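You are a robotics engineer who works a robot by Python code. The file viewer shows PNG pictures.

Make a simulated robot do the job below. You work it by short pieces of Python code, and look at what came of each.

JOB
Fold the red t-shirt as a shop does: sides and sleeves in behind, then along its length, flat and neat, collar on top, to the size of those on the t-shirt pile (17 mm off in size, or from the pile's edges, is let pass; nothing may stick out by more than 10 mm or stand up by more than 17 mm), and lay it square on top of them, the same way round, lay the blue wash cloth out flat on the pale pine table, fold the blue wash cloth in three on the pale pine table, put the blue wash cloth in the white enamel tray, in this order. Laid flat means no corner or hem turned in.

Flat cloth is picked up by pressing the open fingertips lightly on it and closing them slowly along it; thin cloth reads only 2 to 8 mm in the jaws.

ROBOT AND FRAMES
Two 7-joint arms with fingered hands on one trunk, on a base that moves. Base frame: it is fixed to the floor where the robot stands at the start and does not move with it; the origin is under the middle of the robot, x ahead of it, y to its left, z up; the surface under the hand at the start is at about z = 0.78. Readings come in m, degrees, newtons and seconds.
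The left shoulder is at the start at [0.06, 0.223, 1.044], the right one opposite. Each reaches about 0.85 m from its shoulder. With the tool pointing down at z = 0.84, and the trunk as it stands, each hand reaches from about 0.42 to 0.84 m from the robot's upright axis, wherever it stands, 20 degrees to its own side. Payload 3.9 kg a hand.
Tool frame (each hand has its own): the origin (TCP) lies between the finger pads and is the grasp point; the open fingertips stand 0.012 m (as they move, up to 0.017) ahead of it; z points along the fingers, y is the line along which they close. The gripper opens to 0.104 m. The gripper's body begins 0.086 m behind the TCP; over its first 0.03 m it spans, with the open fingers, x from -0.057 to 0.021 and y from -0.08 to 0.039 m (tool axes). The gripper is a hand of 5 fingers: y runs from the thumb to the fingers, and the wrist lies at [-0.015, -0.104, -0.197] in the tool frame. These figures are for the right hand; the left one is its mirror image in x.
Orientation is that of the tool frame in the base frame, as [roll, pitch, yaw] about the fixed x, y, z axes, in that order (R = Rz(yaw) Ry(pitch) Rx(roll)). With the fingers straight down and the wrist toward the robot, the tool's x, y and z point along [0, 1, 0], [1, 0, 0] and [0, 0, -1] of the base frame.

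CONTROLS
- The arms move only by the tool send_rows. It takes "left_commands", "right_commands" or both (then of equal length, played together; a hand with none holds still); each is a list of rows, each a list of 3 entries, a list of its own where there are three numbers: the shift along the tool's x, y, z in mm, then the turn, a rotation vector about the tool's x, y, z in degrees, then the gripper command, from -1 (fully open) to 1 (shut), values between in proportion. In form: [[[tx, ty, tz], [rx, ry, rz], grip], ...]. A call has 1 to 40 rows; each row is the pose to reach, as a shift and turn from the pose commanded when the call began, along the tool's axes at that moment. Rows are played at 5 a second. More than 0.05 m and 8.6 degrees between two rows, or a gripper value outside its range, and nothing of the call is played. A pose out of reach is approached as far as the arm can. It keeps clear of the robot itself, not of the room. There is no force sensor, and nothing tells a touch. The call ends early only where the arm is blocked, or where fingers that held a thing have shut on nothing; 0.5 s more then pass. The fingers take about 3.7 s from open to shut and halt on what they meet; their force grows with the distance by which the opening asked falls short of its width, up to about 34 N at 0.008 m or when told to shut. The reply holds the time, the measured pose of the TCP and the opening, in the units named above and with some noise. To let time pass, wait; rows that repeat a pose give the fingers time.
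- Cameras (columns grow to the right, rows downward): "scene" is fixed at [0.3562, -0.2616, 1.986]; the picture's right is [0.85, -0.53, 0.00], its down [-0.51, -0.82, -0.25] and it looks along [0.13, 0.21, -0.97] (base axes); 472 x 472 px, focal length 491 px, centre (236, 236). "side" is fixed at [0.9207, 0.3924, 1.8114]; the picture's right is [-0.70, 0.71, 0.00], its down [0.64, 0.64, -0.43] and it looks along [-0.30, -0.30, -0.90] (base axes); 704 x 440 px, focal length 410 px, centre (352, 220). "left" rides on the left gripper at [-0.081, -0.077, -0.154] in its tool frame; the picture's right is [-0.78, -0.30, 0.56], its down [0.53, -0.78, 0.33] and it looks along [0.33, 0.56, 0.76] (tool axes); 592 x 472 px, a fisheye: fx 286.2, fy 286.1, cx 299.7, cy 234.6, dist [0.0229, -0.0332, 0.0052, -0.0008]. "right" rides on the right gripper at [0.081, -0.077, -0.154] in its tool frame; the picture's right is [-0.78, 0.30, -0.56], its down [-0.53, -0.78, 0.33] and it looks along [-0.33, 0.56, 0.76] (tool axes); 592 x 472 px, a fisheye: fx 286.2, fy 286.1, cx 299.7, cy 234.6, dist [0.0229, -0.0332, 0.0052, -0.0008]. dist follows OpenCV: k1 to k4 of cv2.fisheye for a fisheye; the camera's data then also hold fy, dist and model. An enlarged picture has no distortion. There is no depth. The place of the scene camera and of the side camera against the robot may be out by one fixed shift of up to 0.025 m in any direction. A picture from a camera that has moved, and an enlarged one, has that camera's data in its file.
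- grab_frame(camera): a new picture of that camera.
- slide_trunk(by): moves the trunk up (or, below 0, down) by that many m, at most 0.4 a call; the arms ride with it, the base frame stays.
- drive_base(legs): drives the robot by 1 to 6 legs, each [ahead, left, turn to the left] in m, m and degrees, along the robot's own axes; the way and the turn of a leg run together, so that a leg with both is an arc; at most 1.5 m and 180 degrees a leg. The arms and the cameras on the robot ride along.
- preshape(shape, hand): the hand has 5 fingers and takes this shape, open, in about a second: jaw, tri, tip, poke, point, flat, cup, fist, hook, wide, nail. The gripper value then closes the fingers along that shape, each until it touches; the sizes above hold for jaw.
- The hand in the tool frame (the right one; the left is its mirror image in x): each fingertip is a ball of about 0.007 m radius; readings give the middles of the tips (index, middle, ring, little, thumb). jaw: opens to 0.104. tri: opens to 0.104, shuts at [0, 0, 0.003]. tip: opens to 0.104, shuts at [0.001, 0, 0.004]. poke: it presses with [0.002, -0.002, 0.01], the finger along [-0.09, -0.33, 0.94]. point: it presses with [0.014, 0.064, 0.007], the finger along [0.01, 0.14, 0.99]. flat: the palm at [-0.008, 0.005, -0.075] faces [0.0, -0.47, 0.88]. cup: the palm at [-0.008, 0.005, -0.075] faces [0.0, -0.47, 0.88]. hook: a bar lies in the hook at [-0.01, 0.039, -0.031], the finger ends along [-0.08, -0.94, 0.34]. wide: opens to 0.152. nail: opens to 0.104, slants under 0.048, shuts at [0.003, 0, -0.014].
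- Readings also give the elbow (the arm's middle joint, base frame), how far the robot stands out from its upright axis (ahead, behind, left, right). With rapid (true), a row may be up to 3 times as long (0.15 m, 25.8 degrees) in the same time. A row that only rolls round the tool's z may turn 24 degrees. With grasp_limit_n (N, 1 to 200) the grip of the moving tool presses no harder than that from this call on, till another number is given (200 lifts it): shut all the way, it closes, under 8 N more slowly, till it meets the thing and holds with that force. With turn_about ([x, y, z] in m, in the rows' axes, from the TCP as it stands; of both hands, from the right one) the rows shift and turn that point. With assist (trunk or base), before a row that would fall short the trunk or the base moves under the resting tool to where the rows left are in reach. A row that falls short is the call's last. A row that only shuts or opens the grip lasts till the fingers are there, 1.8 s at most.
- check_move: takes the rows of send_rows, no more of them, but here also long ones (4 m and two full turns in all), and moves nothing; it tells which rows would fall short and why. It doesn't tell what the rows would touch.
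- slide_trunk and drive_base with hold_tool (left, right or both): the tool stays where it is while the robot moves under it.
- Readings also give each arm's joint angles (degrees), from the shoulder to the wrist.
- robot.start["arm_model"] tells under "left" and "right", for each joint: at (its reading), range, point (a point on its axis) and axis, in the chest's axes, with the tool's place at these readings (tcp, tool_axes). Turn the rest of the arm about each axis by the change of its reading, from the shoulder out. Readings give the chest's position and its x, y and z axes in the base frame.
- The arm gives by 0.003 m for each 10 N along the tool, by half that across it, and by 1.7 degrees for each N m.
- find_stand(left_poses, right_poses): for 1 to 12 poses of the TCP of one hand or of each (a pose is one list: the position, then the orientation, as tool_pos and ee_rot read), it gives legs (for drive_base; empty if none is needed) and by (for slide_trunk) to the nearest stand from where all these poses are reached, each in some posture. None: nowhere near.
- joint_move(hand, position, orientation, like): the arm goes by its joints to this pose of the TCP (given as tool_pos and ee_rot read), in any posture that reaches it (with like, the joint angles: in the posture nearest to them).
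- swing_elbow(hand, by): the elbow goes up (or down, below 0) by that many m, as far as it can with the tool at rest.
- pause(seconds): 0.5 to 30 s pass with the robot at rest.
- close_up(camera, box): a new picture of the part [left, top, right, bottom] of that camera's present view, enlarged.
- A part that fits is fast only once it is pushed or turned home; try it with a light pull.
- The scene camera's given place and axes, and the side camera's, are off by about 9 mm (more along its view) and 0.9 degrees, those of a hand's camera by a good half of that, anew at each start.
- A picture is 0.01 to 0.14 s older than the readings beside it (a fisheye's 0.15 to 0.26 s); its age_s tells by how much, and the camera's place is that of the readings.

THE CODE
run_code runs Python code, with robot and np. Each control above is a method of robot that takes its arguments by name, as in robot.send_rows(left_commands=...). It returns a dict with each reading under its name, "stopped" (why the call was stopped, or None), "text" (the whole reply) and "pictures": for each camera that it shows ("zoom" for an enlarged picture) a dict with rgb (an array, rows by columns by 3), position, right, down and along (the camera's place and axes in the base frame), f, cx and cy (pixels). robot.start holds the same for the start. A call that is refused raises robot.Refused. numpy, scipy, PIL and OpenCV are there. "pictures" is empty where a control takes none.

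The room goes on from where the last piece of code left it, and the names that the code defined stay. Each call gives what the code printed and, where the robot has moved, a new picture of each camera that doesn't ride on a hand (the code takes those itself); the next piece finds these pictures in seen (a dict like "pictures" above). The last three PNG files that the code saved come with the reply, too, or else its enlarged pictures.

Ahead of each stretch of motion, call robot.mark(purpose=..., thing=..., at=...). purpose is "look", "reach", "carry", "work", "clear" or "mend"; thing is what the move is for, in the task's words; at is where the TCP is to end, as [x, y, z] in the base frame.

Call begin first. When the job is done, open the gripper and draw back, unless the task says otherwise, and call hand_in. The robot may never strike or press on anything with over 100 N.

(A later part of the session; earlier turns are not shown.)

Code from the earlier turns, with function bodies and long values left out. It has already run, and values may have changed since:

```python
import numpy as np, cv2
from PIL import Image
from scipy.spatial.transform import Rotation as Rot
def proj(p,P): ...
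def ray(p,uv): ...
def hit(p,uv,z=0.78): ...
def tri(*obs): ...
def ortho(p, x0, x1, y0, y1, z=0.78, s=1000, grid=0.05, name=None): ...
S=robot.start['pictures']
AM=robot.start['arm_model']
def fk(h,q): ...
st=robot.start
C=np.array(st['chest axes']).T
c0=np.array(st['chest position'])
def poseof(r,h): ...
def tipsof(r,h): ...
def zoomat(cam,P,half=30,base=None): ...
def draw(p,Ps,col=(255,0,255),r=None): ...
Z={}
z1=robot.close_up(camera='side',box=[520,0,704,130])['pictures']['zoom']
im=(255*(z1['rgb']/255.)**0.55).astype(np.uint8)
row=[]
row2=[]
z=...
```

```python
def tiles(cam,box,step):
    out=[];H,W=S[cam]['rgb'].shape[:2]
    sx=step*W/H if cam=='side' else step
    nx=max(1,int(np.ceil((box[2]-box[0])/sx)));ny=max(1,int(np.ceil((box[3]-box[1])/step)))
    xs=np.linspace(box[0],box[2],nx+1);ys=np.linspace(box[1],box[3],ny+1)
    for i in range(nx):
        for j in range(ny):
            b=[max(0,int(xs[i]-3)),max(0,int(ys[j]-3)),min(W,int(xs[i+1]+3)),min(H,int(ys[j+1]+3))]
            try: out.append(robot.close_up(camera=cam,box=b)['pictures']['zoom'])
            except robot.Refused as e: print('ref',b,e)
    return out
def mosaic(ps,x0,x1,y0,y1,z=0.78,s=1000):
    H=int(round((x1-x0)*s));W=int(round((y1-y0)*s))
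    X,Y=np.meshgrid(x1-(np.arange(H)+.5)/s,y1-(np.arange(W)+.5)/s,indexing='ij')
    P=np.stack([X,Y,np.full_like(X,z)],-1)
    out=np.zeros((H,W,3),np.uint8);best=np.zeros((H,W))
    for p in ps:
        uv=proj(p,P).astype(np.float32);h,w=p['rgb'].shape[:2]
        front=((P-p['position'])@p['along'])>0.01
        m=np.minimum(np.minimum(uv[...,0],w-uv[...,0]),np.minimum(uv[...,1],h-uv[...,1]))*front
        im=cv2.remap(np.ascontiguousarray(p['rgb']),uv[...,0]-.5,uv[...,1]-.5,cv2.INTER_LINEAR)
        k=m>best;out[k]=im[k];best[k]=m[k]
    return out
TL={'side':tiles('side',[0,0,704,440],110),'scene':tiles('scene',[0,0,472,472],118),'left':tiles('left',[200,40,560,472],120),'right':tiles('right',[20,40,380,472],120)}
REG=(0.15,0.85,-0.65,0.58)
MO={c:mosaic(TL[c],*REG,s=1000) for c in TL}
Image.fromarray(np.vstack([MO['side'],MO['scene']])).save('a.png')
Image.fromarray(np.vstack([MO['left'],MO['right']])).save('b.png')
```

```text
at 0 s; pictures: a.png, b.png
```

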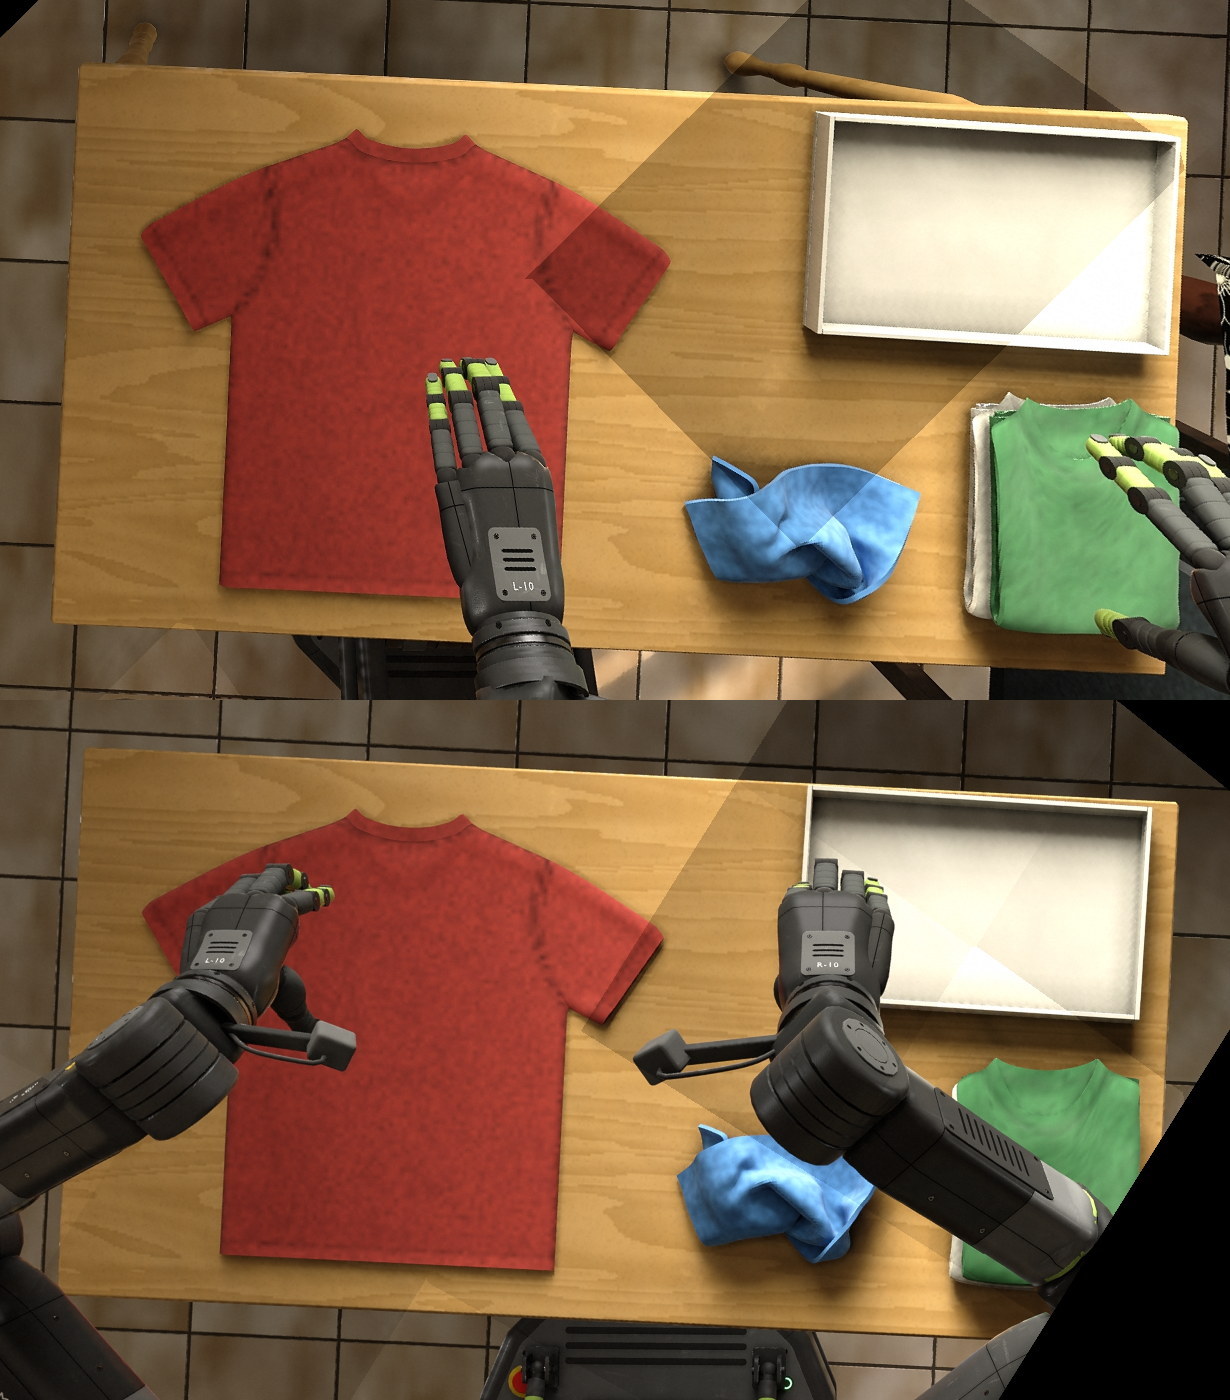

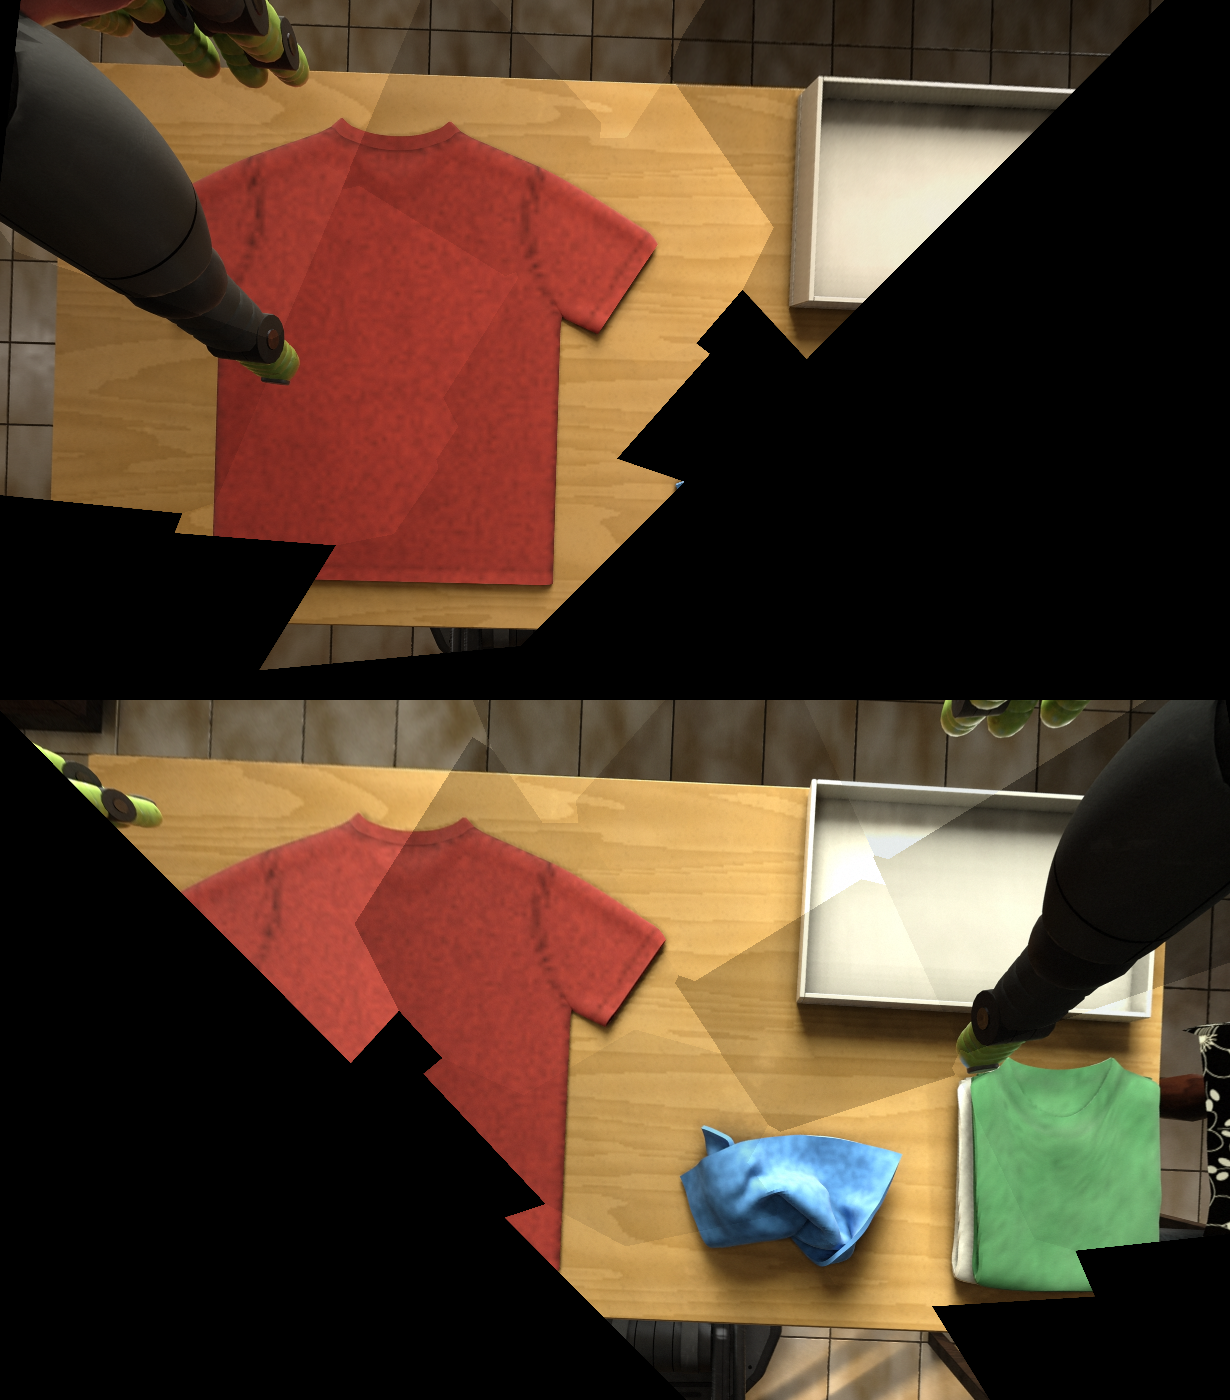

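```python
from scipy.optimize import least_squares
def hp(im,s1=1.0,s2=6):
    g=np.log(im.astype(np.float32).mean(2)+8)
    return cv2.GaussianBlur(g,(0,0),s1)-cv2.GaussianBlur(g,(0,0),s2)
def match(A,B,half=24,srch=42,step=30,thr=0.6):
    a=hp(A);b=hp(B);out=[];H,W=a.shape
    for r in range(half+srch,H-half-srch,step):
        for c in range(half+srch,W-half-srch,step):
            if A[r-half:r+half,c-half:c+half].max(2).min()==0: continue
            t=a[r-half:r+half,c-half:c+half]
            m=cv2.matchTemplate(b[r-half-srch:r+half+srch,c-half-srch:c+half+srch],t,cv2.TM_CCOEFF_NORMED)
            _,mx,_,(x,y)=cv2.minMaxLoc(m)
            if mx<thr or not(3<x<2*srch-3 and 3<y<2*srch-3): continue
            m2=m.copy();m2[y-3:y+4,x-3:x+4]=-1
            if m2.max()>mx-0.1: continue
            dx=.5*(m[y,x-1]-m[y,x+1])/(m[y,x-1]-2*mx+m[y,x+1]);dy=.5*(m[y-1,x]-m[y+1,x])/(m[y-1,x]-2*mx+m[y+1,x])
            out.append((c,r,c+x+dx-srch,r+y+dy-srch))
    return np.array(out).reshape(-1,4)
def px2w(c,r,reg,z,s): return np.array([reg[1]-r/s,reg[3]-c/s,z])
def camdir(p,P):
    d=np.array(P)-p['position'];v=np.array([d@p['right'],d@p['down'],d@p['along']]);return v/np.linalg.norm(v)
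REG2=(0.08,0.92,-0.72,0.65)
MO={c:mosaic(TL[c],*REG2,s=1000) for c in TL}
pairs=[('side','scene'),('side','left'),('side','right'),('scene','left'),('scene','right'),('left','right')]
OBS=[]
for a,b in pairs:
    m=match(MO[a],MO[b],thr=0.5);n=0
    for c,r,c2,r2 in m:
        col=MO[a][int(r)-24:int(r)+24,int(c)-24:int(c)+24].reshape(-1,3).astype(float)
        red=((col[:,0]>2*col[:,1])).mean();wood=((col[:,0]>1.15*col[:,1])&(col[:,0]<1.7*col[:,1])&(col[:,0]>1.9*col[:,2])&(col[:,0]>100)).mean()
        kind='shirt' if red>0.95 else 'wood' if wood>0.97 else None
        if kind: OBS.append((kind,a,camdir(S[a],px2w(c,r,REG2,.78,1000)),b,camdir(S[b],px2w(c2,r2,REG2,.78,1000))));n+=1
    print(a,b,len(m),n)
REGF=(-0.3,2.2,-1.6,1.8)
MF={c:mosaic(TL[c],*REGF,z=0,s=330) for c in TL}
for a,b in pairs:
    m=match(MF[a],MF[b],half=24,srch=26,step=24,thr=0.65)
    for c,r,c2,r2 in m: OBS.append(('floor',a,camdir(S[a],px2w(c,r,REGF,0,330)),b,camdir(S[b],px2w(c2,r2,REGF,0,330))))
    print('floor',a,b,len(m))
from collections import Counter
print(Counter(o[0] for o in OBS))
def zdir(z,uv):
    v=np.array([(uv[0]-z['cx'])/z['f'],(uv[1]-z['cy'])/z['f'],1]);return v/np.linalg.norm(v)
TLt=tipsof(st,'left');TRt=tipsof(st,'right')
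TIPS=[('left',zdir(Z['left','f'],(343,270)),TLt[0],.0012),('left',zdir(Z['left','f'],(252,341)),TLt[1],.001),('left',zdir(Z['left','f'],(144,390)),TLt[2],.001),('left',zdir(Z['left','t'],(259,962-592)),TLt[4],.0012),
('right',zdir(Z['right','f'],(799-592,248)),TRt[0],.0012),('right',zdir(Z['right','f'],(889-592,313)),TRt[1],.001),('right',zdir(Z['right','f'],(987-592,361)),TRt[2],.001),('right',zdir(Z['right','t'],(907-592,857-592)),TRt[4],.0012),
('side',zdir(Z['side','right'],(987-704,282)),TRt[0],.0015),('side',zdir(Z['side','right'],(1181-704,136)),TRt[4],.0015),('side',zdir(Z['side','left'],(243,268)),TLt[0],.002),('side',zdir(Z['side','left'],(303,318)),TLt[2],.002),('side',zdir(Z['side','left'],(342,317)),TLt[3],.002),
('scene',zdir(Z['scene','left'],(420,190)),TLt[0],.003)]
cams=['side','scene','left','right']
def camR(p):
    return Rot.from_matrix(np.array([p['right'],p['down'],p['along']]).T).as_matrix()
def unpack(x):
    return {c:(S[c]['position']+camR(S[c])@x[6*i:6*i+3],camR(S[c])@Rot.from_rotvec(x[6*i+3:6*i+6]).as_matrix()) for i,c in enumerate(cams)}
grp={}
for o in OBS: grp.setdefault((o[0],o[1],o[3]),[]).append((o[2],o[4]))
grp={k:(np.array([a for a,b in v]),np.array([b for a,b in v])) for k,v in grp.items()}
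def res(x,ret=False):
    K=unpack(x);out=[];info={}
    for (kind,a,b),(da,db) in grp.items():
        z={'wood':x[24],'shirt':x[24]+x[25],'floor':0}[kind]
        f=lambda c,d:(lambda w:K[c][0]+w*((z-K[c][0][2])/w[:,2:3]))(d@K[c][1].T)
        e=(f(a,da)-f(b,db))[:,:2];info[kind,a,b]=(len(e),round(float(np.median(np.linalg.norm(e,axis=1)))*1000,2))
        out.append((e/(0.003 if kind=='floor' else 0.0007)).ravel())
    for c,d,P,sg in TIPS:
        w=K[c][1]@d;v=P-K[c][0];e=v-w*(v@w);out.append(e/sg);info[c,tuple(P.round(2))]=round(float(np.linalg.norm(e))*1000,1)
    for i,c in enumerate(cams):
        out.append(x[6*i:6*i+3]/(0.014 if i<2 else 0.004));out.append(x[6*i+3:6*i+6]/np.radians(0.7 if i<2 else 0.4))
    out.append([(x[24]-.78)/.01,(x[25]-.003)/.003])
    return info if ret else np.concatenate(out)
x=np.zeros(26);x[24]=.78;x[25]=.003
x=least_squares(res,x,loss='soft_l1',f_scale=2).x
sol=least_squares(res,x,loss='cauchy',f_scale=2);x=sol.x
for i,c in enumerate(cams): print(c,(x[6*i:6*i+3]*1000).round(1),np.degrees(x[6*i+3:6*i+6]).round(2))
print(x[24:],np.sqrt(np.diag(np.linalg.inv(sol.jac.T@sol.jac)))[24:]);print(res(x,True))
XC=x.copy()
```

```text
side scene 160 120
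side left 172 126
side right 139 90
scene left 160 115
scene right 141 79
left right 114 65
floor side scene 20
floor side left 28
floor side right 25
floor scene left 25
floor scene right 37
floor left right 84
Counter({'shirt': 411, 'floor': 219, 'wood': 184})
side [ 5.3  9.9 14. ] [-0.09 -0.66 -0.31]
scene [-7.3 -2.4 -1.3] [-0.25  0.06 -0.57]
left [ 3.5 -3.4  4.8] [0.48 0.66 0.16]
right [-1.6 -1.4 -8.1] [-0.08  0.1  -0.36]
[0.78020628 0.00401563] [0.0005927  0.00010271]
{('wood', 'side', 'scene'): (42, 0.37), ('shirt', 'side', 'scene'): (78, 0.17), ('wood', 'side', 'left'): (40, 0.33), ('shirt', 'side', 'left'): (86, 0.17), ('wood', 'side', 'right'): (36, 0.38), ('shirt', 'side', 'right'): (54, 0.24), ('wood', 'scene', 'left'): (19, 1.26), ('shirt', 'scene', 'left'): (96, 0.16), ('wood', 'scene', 'right'): (36, 0.17), ('shirt', 'scene', 'right'): (43, 0.15), ('wood', 'left', 'right'): (11, 0.28), ('shirt', 'left', 'right'): (54, 0.19), ('floor', 'side', 'scene'): (20, 0.61), ('floor', 'side', 'left'): (28, 0.78), ('floor', 'side', 'right'): (25, 1.52), ('floor', 'scene', 'left'): (25, 0.55), ('floor', 'scene', 'right'): (37, 0.34), ('floor', 'left', 'right'): (84, 0.51), ('left', (np.float64(0.59), np.float64(0.16), np.float64(1.01))): 0.7, ('left', (np.float64(0.59), np.float64(0.18), np.float64(1.0))): 0.5, ('left', (np.float64(0.59), np.float64(0.19), np.float64(1.01))): 0.4, ('left', (np.float64(0.47), np.float64(0.17), np.float64(1.01))): 3.3, ('right', (np.float64(0.57), np.float64(-0.23), np.float64(1.09))): 0.7, ('right', (np.float64(0.58), np.float64(-0.25), np.float64(1.09))): 0.5, ('right', (np.float64(0.58), np.float64(-0.26), np.float64(1.09))): 0.4, ('right', (np.float64(0.46), np.float64(-0.24), np.float64(1.09))): 3.2, ('side', (np.float64(0.57), np.float64(-0.23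), np.float64(1.09))): 1.7, ('side', (np.float64(0.46), np.float64(-0.24), np.float64(1.09))): 1.9, ('side', (np.float64(0.59), np.float64(0.16), np.float64(1.01))): 1.4, ('side', (np.float64(0.59), np.float64(0.19), np.float64(1.01))): 0.7, ('side', (np.float64(0.59), np.float64(0.21), np.float64(1.03))): 0.7, ('scene', (np.float64(0.59), np.float64(0.16), np.float64(1.01))): 0.8}
at 0 s; pictures: none, as the robot has not moved
```

```python
TIPS=[(c,d,P,(0.004 if (c in('left','right') and P[0]<0.5) else sg)) for c,d,P,sg in TIPS]
x=least_squares(res,x,loss='cauchy',f_scale=2).x;XC=x.copy()
for i,c in enumerate(cams): print(c,(x[6*i:6*i+3]*1000).round(1),np.degrees(x[6*i+3:6*i+6]).round(2))
print(x[24:])
def fix(p,cam):
    i=cams.index(cam);R=camR(p);q=dict(p);q['position']=np.array(p['position'])+R@XC[6*i:6*i+3]
    R2=R@Rot.from_rotvec(XC[6*i+3:6*i+6]).as_matrix();q['right'],q['down'],q['along']=R2.T;return q
def gridon(im,x0,x1,y0,y1,s,grid=0.05,al=0.3):
    im=np.ascontiguousarray(im.copy());ov=im.copy();H,W=im.shape[:2]
    for xx in np.arange(np.ceil(x0/grid)*grid,x1,grid):
        r=int(round((x1-xx)*s));cv2.line(ov,(0,r),(W,r),(255,255,255),1)
        for I in(im,ov):cv2.putText(I,'%.2f'%xx,(2,r-2),0,0.4,(0,255,255),1)
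    for yy in np.arange(np.ceil(y0/grid)*grid,y1,grid):
        c=int(round((y1-yy)*s));cv2.line(ov,(c,0),(c,H),(255,255,255),1)
        for I in(im,ov):cv2.putText(I,'%.2f'%yy,(c+2,12),0,0.4,(0,255,255),1)
    return cv2.addWeighted(im,1-al,ov,al,0)
TF={c:[fix(p,c) for p in TL[c]] for c in TL}
reg=(0.2,0.8,-0.12,0.52)
ms={c:mosaic(TF[c],*reg,z=0.783,s=1500) for c in ['side','scene']}
def redmask(im):
    im=im.astype(float);return ((im[...,0]>2.0*im[...,1])&(im[...,0]>50)).astype(np.uint8)
mk=redmask(ms['side'])|redmask(ms['scene'])
mk=cv2.morphologyEx(mk,cv2.MORPH_OPEN,np.ones((3,3)))
cs=max(cv2.findContours(mk,cv2.RETR_EXTERNAL,cv2.CHAIN_APPROX_NONE)[0],key=cv2.contourArea)
ap=cv2.approxPolyDP(cs,4,True)[:,0]
print(np.array([px2w(c+.5,r+.5,reg,0,1500)[:2] for c,r in ap]).round(4))
Image.fromarray(gridon(ms['side'],*reg,1500)).save('a.png')
reg=(0.22,0.52,-0.62,-0.32)
ZP=0.81
Image.fromarray(np.hstack([gridon(mosaic(TF[c],*reg,z=ZP,s=1700),*reg,1700,0.02) for c in ['side','scene','right']])).save('b.png')
```

```text
side [ 5.5  9.7 14.1] [-0.09 -0.66 -0.32]
scene [-7.5 -2.3 -1.3] [-0.25  0.06 -0.57]
left [ 3.7 -3.2  4.7] [0.48 0.66 0.16]
right [-1.7 -1.1 -8.2] [-0.08  0.11 -0.36]
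[0.78018473 0.0040153 ]
[[ 0.631   0.433 ]
 [ 0.623   0.4357]
 [ 0.5337  0.3837]
 [ 0.547   0.347 ]
 [ 0.2857  0.3557]
 [ 0.273   0.0243]
 [ 0.5303  0.013 ]
 [ 0.5343  0.0103]
 [ 0.517  -0.023 ]
 [ 0.521  -0.0283]
 [ 0.603  -0.0823]
 [ 0.6183 -0.0723]
 [ 0.6657  0.0017]
 [ 0.7117  0.101 ]
 [ 0.7263  0.1183]
 [ 0.715   0.1417]
 [ 0.7123  0.1737]
 [ 0.7177  0.2043]
 [ 0.7303  0.2243]
 [ 0.717   0.2457]
 [ 0.6823  0.3417]]
at 0 s; pictures: a.png, b.png
```

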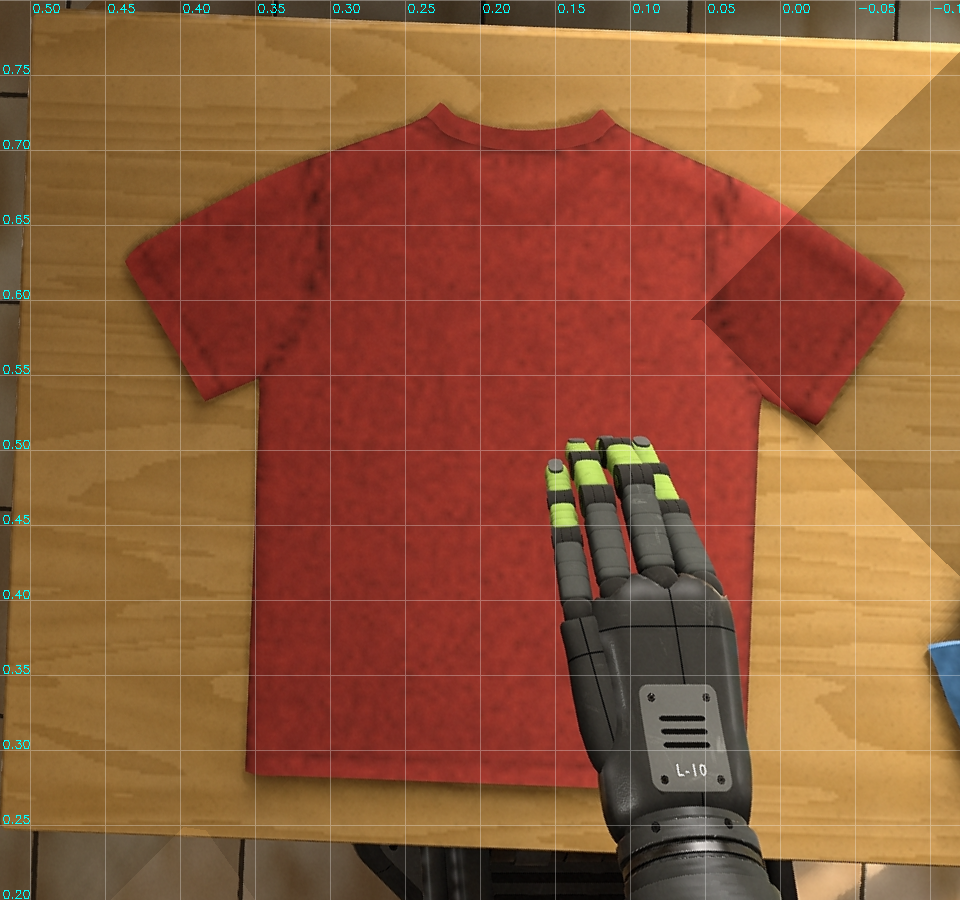

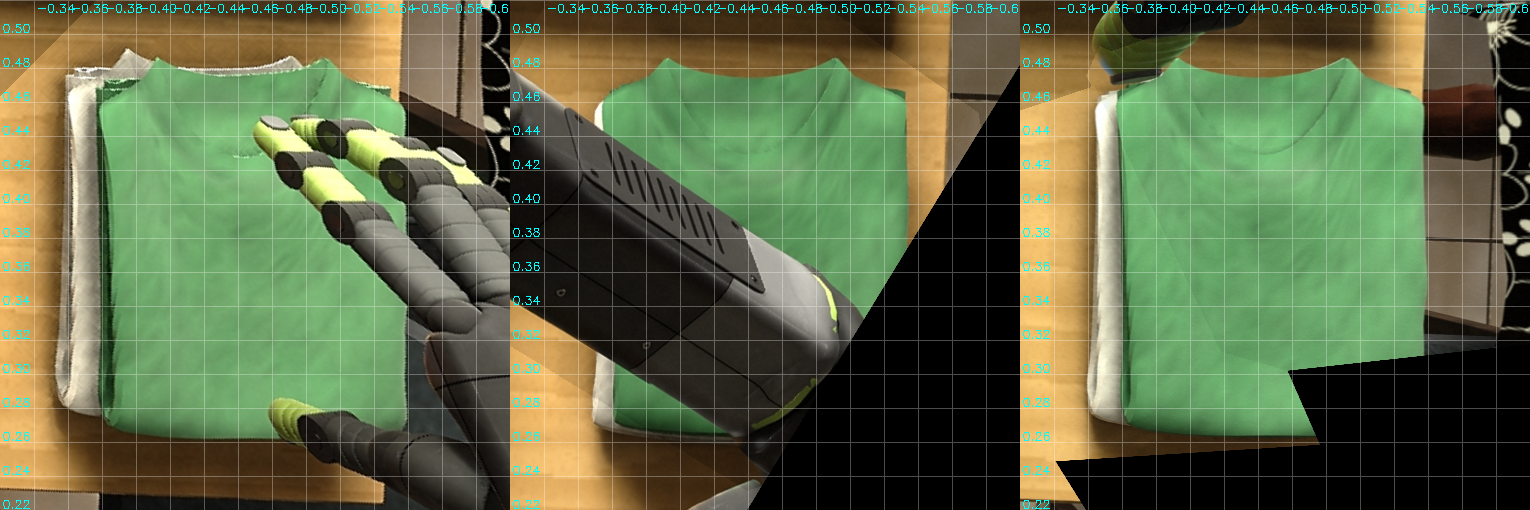

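```python
R0=np.array([[0,1,0],[1,0,0],[0,0,-1.]]).T
def ori(yaw,tilt=0,roll=0):
    return Rot.from_euler('z',yaw,degrees=True).as_matrix()@Rot.from_euler('y',-tilt,degrees=True).as_matrix()@Rot.from_euler('x',roll,degrees=True).as_matrix()@R0
def eul(R): return [round(float(a),2) for a in Rot.from_matrix(R).as_euler('xyz',degrees=True)]
def _rot(ax,a):
    K=np.array([[0,-ax[2],ax[1]],[ax[2],0,-ax[0]],[-ax[1],ax[0],0]]);return np.eye(3)+np.sin(a)*K+(1-np.cos(a))*K@K
_M={h:(np.array(AM[h]['axis'])/np.linalg.norm(AM[h]['axis'],axis=1)[:,None],np.array(AM[h]['point']),np.array(AM[h]['at']),np.array(AM[h]['tcp']),Rot.from_matrix(np.array(AM[h]['tool_axes']).T).as_matrix(),np.array(AM[h]['range'])) for h in AM}
def fk(h,q):
    A,Pn,at,tcp,Rt,_=_M[h];R=np.eye(3);t=np.zeros(3);pts=np.zeros((7,3));axs=np.zeros((7,3))
    for i in range(7):
        pts[i]=R@Pn[i]+t;axs[i]=R@A[i];Ri=_rot(A[i],np.radians(q[i]-at[i]));t=t+R@(Pn[i]-Ri@Pn[i]);R=R@Ri
    return R@tcp+t,R@Rt,pts,axs
def chest(stand):
    bx,by,hd=stand[:3];Rz=Rot.from_euler('z',hd,degrees=True).as_matrix()
    dz=stand[3] if len(stand)>3 else 0
    return np.array([bx,by,0])+Rz@(c0+[0.003,0,dz]),Rz@C
def ik(h,p,R,stand,q0,it=40):
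    cp,cR=chest(stand);p=cR.T@(np.array(p)-cp);R=cR.T@R;q=np.array(q0,float);rg=_M[h][5]
    for k in range(it):
        pp,RR,pts,axs=fk(h,q);e=np.r_[p-pp,0.2*Rot.from_matrix(R@RR.T).as_rotvec()]
        if np.linalg.norm(e)<3e-4 and k>3: break
        J=np.vstack([np.cross(axs,pp-pts).T,0.2*axs.T])
        Ji=J.T@np.linalg.inv(J@J.T+1e-4*np.eye(6))
        g=(np.clip(rg[:,0]+20-q,0,None)-np.clip(q-(rg[:,1]-20),0,None))*0.3
        dq=np.degrees(Ji@e)+(np.eye(7)-Ji@J)@g*(k<it-10)
        dq*=min(1,15/max(np.abs(dq).max(),1e-9));q=np.clip(q+dq,rg[:,0]+1,rg[:,1]-1)
    return q,np.linalg.norm(e),(pts@cR.T+cp)
def ikpath(h,poses,stand,q0):
    q=q0;out=[]
    for p,R in poses:
        q,e,pts=ik(h,p,R,stand,q);rg=_M[h][5]
        out.append((e,np.minimum(q-rg[:,0],rg[:,1]-q).min(),pts[3],q))
    return out
O=np.array([0.2794,0.190]);ang=-2.3
U=np.array([np.cos(np.radians(ang)),np.sin(np.radians(ang))]);V=np.array([-U[1],U[0]])
def sw(u,v,z): return np.r_[O+u*U+v*V,z]
Q0={h:np.array(st[h+'_joint angles']) for h in ['left','right']}
def foldposes(side,kind,h,yawabs=90):
    # side +1 left, -1 right
    u,v=(0.305,0.228) if kind=='sleeve' else (0.03,0.155)
    yaw=(-yawabs if h=='left' else yawabs)+ang
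    outer=(h=='left')==(side>0)
    out=[]
    for th in [0,60,120,180]:
        r=v-0.09;t=(-45 if outer else 25)*th/180
        out.append((sw(u,side*(0.09+r*np.cos(np.radians(th))),0.795+r*np.sin(np.radians(th))),ori(yaw,t)))
    return out
for stand in [(-0.05,0.19,0),(-0.1,0.19,0),(0,0.19,0),(-0.1,0.3,-20),(-0.05,0.3,-20),(-0.1,0.19,-20),(-0.05,0.19,-20),(0,0,0)]:
    print(stand)
    for side,hs,hh in [(1,'left','right'),(-1,'right','left')]:
        for kind,h in [('sleeve',hs),('hem',hh)]:
            o=ikpath(h,foldposes(side,kind,h),stand,Q0[h])
            print('  ',side,kind,h,[round(a[0]*1000) for a in o],[round(a[1]) for a in o],[round(a[2][2],2) for a in o],o[0][3].round(),o[-1][3].round())
```

```text
(-0.05, 0.19, 0)
   1 sleeve left [0, 0, 2, 79] [27, 20, 5, 1] [np.float64(0.99), np.float64(1.06), np.float64(1.09), np.float64(1.03)] [ 88.  26. -65.  38. 105. -88. -83.] [ 97. -22. -91.   3.  82. -88. -59.]
   1 hem right [0, 0, 27, 0] [2, 1, 1, 2] [np.float64(0.99), np.float64(1.01), np.float64(1.08), np.float64(1.1)] [  90.    9.  -90.  104. -105.   55. -170.] [ 115.   35. -132.  124. -110.   -6. -170.]
   -1 sleeve right [365, 265, 254, 238] [1, 1, 1, 1] [np.float64(1.01), np.float64(1.06), np.float64(1.09), np.float64(1.03)] [  92.   17.  -59.   13.  -82.   89. -171.] [  97.  -20.  -88.   13.  -98.   86. -171.]
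   -1 hem left [0, 0, 0, 0] [31, 30, 22, 23] [np.float64(0.95), np.float64(0.96), np.float64(0.94), np.float64(0.9)] [ 83.   8. -83. 105.  73. -61.   3.] [ 64.  43. -71. 121.  93. -40. -32.]
(-0.1, 0.19, 0)
   1 sleeve left [22, 17, 40, 93] [16, 2, 2, 1] [np.float64(1.02), np.float64(1.08), np.float64(1.09), np.float64(1.03)] [ 92.  16. -65.  18. 103. -89. -93.] [ 97. -22. -90.   4.  81. -85. -61.]
   1 hem right [36, 44, 82, 150] [1, 1, 1, 1] [np.float64(1.04), np.float64(1.03), np.float64(0.97), np.float64(0.88)] [ 100.    8.  -99.   95.  -91.   44. -171.] [  59.   37.  -60.  112.  -89.   48. -171.]
   -1 sleeve right [357, 325, 268, 243] [1, 1, 1, 1] [np.float64(1.0), np.float64(1.09), np.float64(1.09), np.float64(1.03)] [  93.   16.  -60.    9.  -77.   87. -171.] [  97.  -22.  -86.    3.  -99.   86. -171.]
   -1 hem left [0, 0, 0, 0] [30, 40, 32, 33] [np.float64(0.96), np.float64(0.96), np.float64(0.94), np.float64(0.89)] [ 84.   7. -81.  95.  79. -61.  -8.] [ 64.  39. -66. 111.  99. -46. -41.]
(0, 0.19, 0)
   1 sleeve left [0, 0, 0, 73] [32, 21, 19, 1] [np.float64(0.97), np.float64(1.05), np.float64(1.08), np.float64(1.02)] [ 82.  38. -65.  62. 106. -83. -72.] [ 96. -22. -91.  10.  82. -91. -54.]
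   1 hem right [0, 0, 0, 0] [13, 13, 5, 2] [np.float64(0.99), np.float64(1.01), np.float64(1.0), np.float64(1.01)] [  90.    8.  -91.  113. -112.   56. -159.] [  93.   46. -109.  133. -120.   14. -170.]
   -1 sleeve right [281, 206, 178, 233] [1, 1, 1, 1] [np.float64(0.95), np.float64(1.02), np.float64(1.07), np.float64(1.03)] [  77.   34.  -49.   59.  -86.   89. -171.] [  97.  -21.  -92.   12.  -95.   89. -171.]
   -1 hem left [0, 0, 0, 0] [30, 22, 12, 13] [np.float64(0.95), np.float64(0.96), np.float64(0.94), np.float64(0.91)] [ 83.   7. -85. 113.  67. -63.  13.] [ 66.  46. -77. 131.  82. -35. -20.]
(-0.1, 0.3, -20)
   1 sleeve left [0, 0, 12, 57] [35, 22, 1, 1] [np.float64(0.98), np.float64(1.05), np.float64(1.09), np.float64(1.03)] [ 82.  46. -63.  54. 106. -80. -70.] [ 97. -16. -88.   3.  80. -87. -54.]
   1 hem right [121, 132, 169, 224] [1, 1, 1, 1] [np.float64(0.97), np.float64(0.94), np.float64(0.87), np.float64(0.82)] [  86.    0.  -83.   88.  -90.   62. -171.] [  53.   12.  -39.   92.  -89.   82. -171.]
   -1 sleeve right [408, 354, 311, 333] [1, 1, 1, 1] [np.float64(1.0), np.float64(1.07), np.float64(1.08), np.float64(1.03)] [  95.    2.  -60.    3.  -72.   91. -171.] [  98.  -22.  -86.    3.  -99.   83. -171.]
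   -1 hem left [0, 0, 0, 0] [37, 38, 25, 24] [np.float64(0.96), np.float64(0.97), np.float64(0.95), np.float64(0.92)] [ 84.  14. -80.  95.  71. -60.   7.] [ 66.  49. -72. 120.  75. -31. -10.]
(-0.05, 0.3, -20)
   1 sleeve left [0, 0, 0, 25] [41, 23, 18, 12] [np.float64(0.98), np.float64(1.04), np.float64(1.08), np.float64(1.03)] [ 78.  55. -64.  73. 108. -74. -61.] [ 97. -11. -88.  18.  81. -91. -43.]
   1 hem right [83, 100, 144, 204] [1, 1, 1, 1] [np.float64(1.0), np.float64(0.95), np.float64(0.87), np.float64(0.8)] [  92.    5.  -91.  101.  -90.   54. -171.] [  47.   18.  -40.  105.  -89.   79. -171.]
   -1 sleeve right [392, 334, 319, 339] [1, 1, 1, 1] [np.float64(1.0), np.float64(1.08), np.float64(1.09), np.float64(1.03)] [  95.    2.  -60.    3.  -75.   93. -171.] [  97.  -16.  -88.   19. -100.   86. -171.]
   -1 hem left [0, 0, 0, 0] [35, 30, 17, 15] [np.float64(0.96), np.float64(0.97), np.float64(0.95), np.float64(0.92)] [ 84.  12. -82. 103.  65. -62.  18.] [ 66.  49. -76. 129.  58. -32.   8.]
(-0.1, 0.19, -20)
   1 sleeve left [0, 0, 0, 9] [29, 18, 17, 16] [np.float64(0.99), np.float64(1.05), np.float64(1.07), np.float64(1.03)] [ 82.  53. -62.  47. 110. -86. -82.] [ 97.  -1. -88.  18.  80. -91. -53.]
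   1 hem right [109, 110, 137, 193] [1, 1, 1, 1] [np.float64(0.98), np.float64(0.97), np.float64(0.92), np.float64(0.85)] [  88.  -17.  -87.   73.  -90.   58. -171.] [  61.    8.  -59.   92.  -90.   63. -171.]
   -1 sleeve right [370, 314, 311, 366] [1, 1, 1, 1] [np.float64(1.0), np.float64(1.07), np.float64(1.08), np.float64(1.03)] [  93.   -7.  -60.    4.  -74.   86. -171.] [  97.  -22.  -86.    4.  -98.   81. -171.]
   -1 hem left [0, 0, 0, 0] [30, 22, 15, 17] [np.float64(0.95), np.float64(0.97), np.float64(0.97), np.float64(0.96)] [ 81.  33. -77. 114.  72. -61.   7.] [ 58.  70. -66. 127. 103. -28. -39.]
(-0.05, 0.19, -20)
   1 sleeve left [0, 0, 0, 0] [35, 20, 16, 20] [np.float64(0.99), np.float64(1.04), np.float64(1.06), np.float64(1.02)] [ 76.  65. -63.  68. 114. -80. -74.] [ 95.   9. -87.  44.  80. -95. -38.]
   1 hem right [64, 69, 102, 164] [1, 1, 1, 1] [np.float64(1.01), np.float64(1.0), np.float64(0.94), np.float64(0.86)] [  94.  -14.  -94.   86.  -90.   50. -171.] [  63.   16.  -67.  105.  -90.   54. -171.]
   -1 sleeve right [379, 329, 323, 388] [1, 1, 1, 2] [np.float64(1.01), np.float64(1.09), np.float64(1.09), np.float64(1.03)] [  92.   -3.  -61.   11.  -77.   84. -171.] [  97.  -17.  -88.   20. -100.   85. -170.]
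   -1 hem left [0, 0, 0, 0] [22, 13, 5, 8] [np.float64(0.95), np.float64(0.97), np.float64(0.97), np.float64(0.97)] [ 80.  31. -79. 122.  65. -64.  17.] [ 60.  73. -73. 136.  88. -23. -24.]
(0, 0, 0)
   1 sleeve left [0, 0, 0, 0] [15, 13, 15, 21] [np.float64(1.0), np.float64(1.05), np.float64(1.06), np.float64(1.02)] [  88.   40.  -65.   28.  106. -100. -103.] [ 96.  14. -89.  64.  81. -94. -42.]
   1 hem right [41, 0, 0, 0] [1, 8, 23, 25] [np.float64(1.01), np.float64(1.04), np.float64(1.02), np.float64(0.95)] [  95.  -22.  -95.   72. -102.   50. -166.] [  83.   10.  -97.  113. -139.   30. -146.]
   -1 sleeve right [206, 166, 225, 259] [1, 1, 1, 1] [np.float64(0.95), np.float64(1.05), np.float64(1.09), np.float64(1.03)] [  80.   21.  -61.   68.  -88.   76. -171.] [  97.  -22.  -89.    6.  -97.   84. -171.]
   -1 hem left [0, 0, 0, 0] [9, 6, 8, 16] [np.float64(0.94), np.float64(0.97), np.float64(1.0), np.float64(1.0)] [ 76.  44. -76. 135.  78. -63.  -5.] [ 53.  81. -64. 128. 134. -45. -79.]
at 0 s; pictures: none, as the robot has not moved
```

```python
qR=Q0['right'].copy();qR[4]+=180;qR[5]*=-1;qR[6]+=180
print(qR,fk('right',qR)[0],fk('right',Q0['right'])[0])
Q1={'left':Q0['left'],'right':qR}
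def foldposes(side,kind,h,yawabs=90,to=-30,ti=20):
    u,v=(0.30,0.205) if kind=='sleeve' else (0.022,0.135)
    yaw=(-yawabs if h=='left' else yawabs)+ang
    outer=(h=='left')==(side>0)
    out=[]
    for th in [0,60,120,180]:
        r=v-0.09;t=(to if outer else ti)*th/180
        out.append((sw(u,side*(0.09+r*np.cos(np.radians(th))),0.795+r*np.sin(np.radians(th))),ori(yaw,t)))
    return out
for stand in [(0,0.19,0),(-0.04,0.19,-2),(-0.04,0.1,0),(-0.04,0.28,0),(0,0,0),(0,0.05,0),(-0.07,0.19,-2)]:
    print(stand)
    for side,hs,hh in [(1,'left','right'),(-1,'right','left')]:
        for kind,h in [('sleeve',hs),('hem',hh)]:
            o=ikpath(h,foldposes(side,kind,h),stand,Q1[h])
            print('  ',side,kind,h,[round(a[0]*1000) for a in o],[round(a[1]) for a in o],[float(round(a[2][2],2)) for a in o],o[0][3].round(),o[-1][3].round())
for side,hs,hh in [(1,'left','right'),(-1,'right','left')]:
    d={hs+'_poses':[list(map(float,p))+eul(R) for p,R in foldposes(side,'sleeve',hs)],hh+'_poses':[list(map(float,p))+eul(R) for p,R in foldposes(side,'hem',hh)]}
    print(robot.find_stand(**d)['text'])
```

```text
[121.5  50.5 -71.1 101.5  81.5 -98.4  48.8] [ 0.47597935 -0.23646583  0.13194376] [ 0.4759852  -0.23631681  0.13178122]
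(0, 0.19, 0)
   1 sleeve left [0, 0, 0, 0] [33, 26, 25, 18] [0.97, 1.03, 1.05, 1.02] [ 82.  37. -66.  66. 106. -82. -68.] [ 95.  -5. -85.  47.  87. -85. -41.]
   1 hem right [0, 0, 0, 0] [27, 19, 11, 10] [0.98, 0.99, 0.98, 0.95] [ 89.  11. -91. 117.  66. -57.  22.] [ 78.  41. -89. 134.  62. -34.   7.]
   -1 sleeve right [0, 0, 0, 0] [40, 31, 29, 23] [0.98, 1.04, 1.07, 1.03] [ 85.  45. -73.  73. 111. -75. -65.] [ 97.  -0. -90.  51.  92. -82. -37.]
   -1 hem left [0, 0, 0, 0] [27, 20, 13, 12] [0.95, 0.95, 0.94, 0.91] [ 82.  10. -85. 117.  67. -64.  14.] [ 69.  40. -79. 132.  72. -41.  -7.]
(-0.04, 0.19, -2)
   1 sleeve left [0, 0, 0, 0] [31, 24, 24, 12] [0.98, 1.04, 1.06, 1.02] [ 84.  33. -65.  53. 105. -84. -75.] [ 96. -11. -84.  27.  87. -85. -53.]
   1 hem right [0, 0, 0, 0] [33, 28, 20, 19] [0.98, 0.99, 0.97, 0.94] [ 89.  10. -89. 109.  73. -56.  11.] [ 77.  38. -86. 125.  76. -35.  -7.]
   -1 sleeve right [0, 0, 0, 0] [35, 28, 27, 5] [0.99, 1.05, 1.07, 1.03] [ 87.  33. -72.  55. 110. -80. -72.] [ 97. -18. -89.  14.  94. -84. -58.]
   -1 hem left [0, 0, 0, 0] [31, 25, 18, 18] [0.95, 0.95, 0.94, 0.91] [ 82.  13. -83. 113.  71. -62.   7.] [ 68.  41. -76. 126.  80. -42. -15.]
(-0.04, 0.1, 0)
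   1 sleeve left [0, 0, 0, 0] [24, 20, 22, 27] [0.99, 1.04, 1.05, 1.02] [ 87.  33. -65.  39. 106. -91. -88.] [ 95.   4. -82.  45.  87. -87. -52.]
   1 hem right [0, 0, 0, 0] [19, 27, 29, 26] [0.99, 1.0, 0.98, 0.94] [ 91.  -4. -91.  95.  73. -54.  14.] [ 80.  23. -89. 118.  62. -36.  11.]
   -1 sleeve right [0, 0, 0, 56] [41, 32, 14, 1] [0.98, 1.05, 1.08, 1.03] [ 87.  29. -73.  62. 107. -74. -61.] [ 97. -22. -90.   3.  94. -82. -56.]
   -1 hem left [0, 0, 0, 0] [22, 17, 14, 16] [0.94, 0.95, 0.95, 0.93] [ 80.  27. -79. 122.  75. -63.  -1.] [ 63.  55. -69. 128.  98. -44. -37.]
(-0.04, 0.28, 0)
   1 sleeve left [0, 0, 2, 81] [35, 27, 2, 1] [0.97, 1.04, 1.08, 1.03] [ 86.  21. -67.  51. 102. -80. -68.] [ 97. -22. -85.   3.  89. -82. -59.]
   1 hem right [0, 0, 0, 0] [22, 17, 13, 14] [0.97, 0.98, 0.98, 0.96] [ 86.  29. -86. 122.  75. -57.   6.] [ 72.  58. -79. 130.  95. -36. -31.]
   -1 sleeve right [0, 0, 0, 0] [29, 24, 26, 31] [0.99, 1.05, 1.07, 1.03] [ 87.  41. -72.  48. 113. -86. -83.] [ 97.   8. -89.  47.  93. -84. -48.]
   -1 hem left [0, 0, 0, 0] [19, 26, 31, 28] [0.96, 0.96, 0.94, 0.91] [ 85.  -4. -86.  95.  72. -60.   7.] [ 73.  22. -81. 116.  70. -42.  -4.]
(0, 0, 0)
   1 sleeve left [0, 0, 0, 0] [18, 16, 19, 27] [0.99, 1.03, 1.04, 1.0] [ 85.  43. -64.  40. 108. -97. -96.] [ 92.  25. -81.  71.  86. -88. -47.]
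   1 hem right [0, 0, 0, 0] [1, 9, 20, 27] [1.0, 1.01, 0.99, 0.94] [ 91. -22. -92.  79.  72. -54.  17.] [ 82.   4. -93. 110.  47. -39.  30.]
   -1 sleeve right [0, 0, 35, 194] [47, 33, 1, 3] [0.98, 1.05, 1.08, 1.03] [ 86.  24. -76.  73. 101. -66. -45.] [ 97. -20. -92.  18.  94. -80. -39.]
   -1 hem left [0, 0, 0, 0] [6, 4, 6, 11] [0.95, 0.97, 0.99, 0.99] [ 74.  48. -75. 138.  80. -63.  -7.] [ 57.  78. -66. 133. 120. -43. -63.]
(0, 0.05, 0)
   1 sleeve left [0, 0, 0, 0] [23, 19, 21, 27] [0.98, 1.03, 1.04, 1.01] [ 83.  44. -64.  51. 109. -92. -87.] [ 93.  18. -81.  68.  86. -88. -44.]
   1 hem right [0, 0, 0, 0] [10, 17, 29, 26] [1.0, 1.01, 0.99, 0.94] [ 92. -13. -93.  91.  70. -54.  21.] [ 82.  13. -93. 118.  47. -38.  28.]
   -1 sleeve right [0, 0, 0, 145] [47, 35, 14, 1] [0.98, 1.05, 1.08, 1.03] [ 86.  31. -75.  76. 103. -68. -49.] [ 97. -22. -91.  18.  93. -82. -43.]
   -1 hem left [0, 0, 0, 0] [10, 6, 5, 9] [0.94, 0.96, 0.97, 0.96] [ 77.  37. -78. 134.  74. -64.   1.] [ 60.  69. -68. 135. 106. -41. -47.]
(-0.07, 0.19, -2)
   1 sleeve left [0, 0, 0, 16] [28, 23, 21, 1] [0.99, 1.05, 1.07, 1.03] [ 88.  25. -65.  35. 104. -87. -83.] [ 97. -21. -83.   3.  88. -84. -67.]
   1 hem right [0, 0, 0, 0] [33, 33, 26, 25] [0.98, 0.99, 0.97, 0.94] [ 89.  10. -88. 104.  77. -56.   4.] [ 76.  37. -82. 119.  83. -37. -16.]
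   -1 sleeve right [0, 0, 0, 22] [32, 26, 16, 8] [0.99, 1.06, 1.08, 1.03] [ 89.  25. -72.  40. 110. -83. -79.] [ 97. -15. -90.  19.  94. -82. -57.]
   -1 hem left [0, 0, 0, 0] [37, 30, 24, 24] [0.95, 0.96, 0.94, 0.91] [ 83.  14. -82. 107.  74. -62.   1.] [ 68.  40. -73. 120.  86. -44. -22.]
legs: [[0.075, 0.075, 0.0]]
by: 0.0
legs: [[0.075, 0.225, 0.0]]
by: 0.0
at 0 s; pictures: scene, side
```

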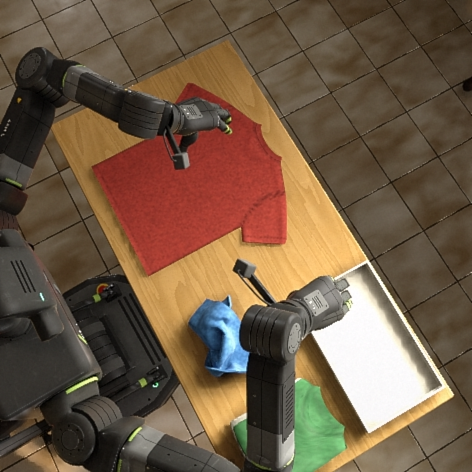

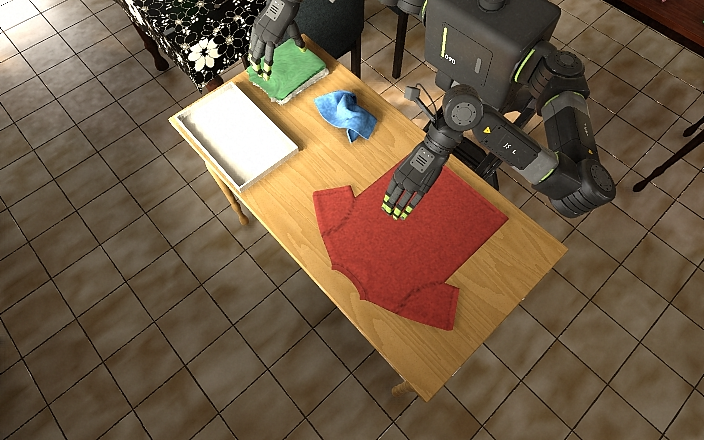

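```python
from scipy.spatial.transform import Slerp
from scipy.interpolate import PchipInterpolator
cmd={};last=None
def w2g(w): return float(np.clip(1-2*w/0.104,-1,1))
def sync(r,hands=('left','right')):
    global last;last=r
    for h in hands:
        p,R=poseof(r,h);cmd[h]=(p,R,cmd[h][2] if h in cmd else 0.104)
def rows(h,seq):
    p0,Rc,_=cmd[h]
    return [[[round(float(a),2) for a in Rc.T@(np.array(p)-p0)*1000],[round(float(a),3) for a in np.degrees(Rot.from_matrix(Rc.T@R).as_rotvec())],round(w2g(w),4)] for p,R,w in seq]
def _args(L,Rr):
    d={}
    if L is not None and Rr is not None:
        n=max(len(L),len(Rr));L=L+[L[-1]]*(n-len(L));Rr=Rr+[Rr[-1]]*(n-len(Rr))
    if L is not None:d['left_commands']=rows('left',L)
    if Rr is not None:d['right_commands']=rows('right',Rr)
    return d
def check(L=None,Rr=None):
    t=robot.check_move(**_args(L,Rr))['text'];print(t);return t
def report(r,hands=('left','right')):
    print('t',r['time_s'],'stopped',r['stopped'])
    for h in hands:
        p,R=poseof(r,h)
        print(' ',h,p.round(4),'err mm',((p-cmd[h][0])*1000).round(1),'deg',np.degrees(Rot.from_matrix(R@cmd[h][1].T).as_rotvec()).round(1),'w',r[h+'_grip_width'],'q',r[h+'_joint angles'],'elb',r[h+'_elbow'])
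def send(L=None,Rr=None,quiet=False,**kw):
    global last
    r=robot.send_rows(**_args(L,Rr),**kw);last=r
    hs=[]
    for h,s in(('left',L),('right',Rr)):
        if s is not None: cmd[h]=(np.array(s[-1][0],float),s[-1][1],s[-1][2]);hs.append(h)
    if not quiet or r['stopped']: report(r,hs)
    if r['stopped'] or 'short' in r['text']: print(r['text'])
    return r
def path(h,way,n=None,v=0.035,a=6.5,start=None,ease=0.7):
    way=[start if start is not None else cmd[h]]+list(way)
    P=np.array([w[0] for w in way],float);Rs=Rot.from_matrix(np.array([w[1] for w in way]));W=np.array([w[2] for w in way])
    d=np.maximum(np.maximum(np.linalg.norm(np.diff(P,axis=0),axis=1)/v,np.degrees((Rs[1:]*Rs[:-1].inv()).magnitude())/a),0.05)
    s=np.r_[0,np.cumsum(d)]
    if n is None:n=max(2,int(np.ceil(s[-1]*1.15)))
    t=np.arange(1,n+1)/n
    k=0.2;f=np.where(t<k,t*t/(2*k),np.where(t>1-k,1-k-(1-t)**2/(2*k),t-k/2))/(1-k)
    t=np.clip((ease*f+(1-ease)*t)*s[-1],0,s[-1])
    Pi=PchipInterpolator(s,P)(t);Ri=Slerp(s,Rs)(t).as_matrix();Wi=np.interp(t,s,W)
    return [(Pi[i],Ri[i],float(Wi[i])) for i in range(n)]
def stand_of(r): return tuple(r['robot x, y, heading'])
def mark(pu,th,at): robot.mark(purpose=pu,thing=th,at=[round(float(a),3) for a in at])
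sync(st)
mark('reach','red t-shirt',[0.57,-0.03,0.80])
r=robot.drive_base(legs=[[-0.005,0.18,-2.5]])
print(r['text']);sync(r)
```

```text
time_s: 2.0
left_tool_pos: [0.5376, 0.3234, 1.009]
left_ee_rot: [-179.9, 0.0, 87.6]
left_grip_width: 0.1037
left_shape: jaw
left_fingertips: [[-0.006, 0.058, 0.0041], [0.0105, 0.0582, 0.0044], [0.0278, 0.0601, 0.0004], [0.0422, 0.0567, -0.0195], [-0.0001, -0.059, 0.0017]]
left_joint angles: [105.4, 42.3, -65.7, 108.1, 68.6, -98.5, 59.2]
left_elbow: [0.329, 0.595, 1.076]
right_tool_pos: [0.5053, -0.0787, 1.0938]
right_ee_rot: [-179.9, 0.0, 87.5]
right_grip_width: 0.1037
right_shape: jaw
right_fingertips: [[0.0061, 0.0577, 0.003], [-0.0109, 0.0594, 0.0039], [-0.027, 0.0591, -0.0002], [-0.0427, 0.057, -0.0192], [-0.0002, -0.0585, 0.0021]]
right_joint angles: [121.5, 50.4, -71.2, 101.4, -98.5, 98.4, -131.2]
right_elbow: [0.244, -0.296, 1.132]
trunk travel left (down, up): [-0.169, 0.222]
robot x, y, heading: [-0.0013, 0.176, -2.3]
stands out: [0.61, 0.42, 0.5, 0.54]
chest position: [0.0214, 0.1783, 1.0507]
chest axes: [[0.9833, -0.0419, -0.1771], [0.0425, 0.9991, -0.0006], [0.177, -0.007, 0.9842]]
at 2 s; pictures: scene, side
```

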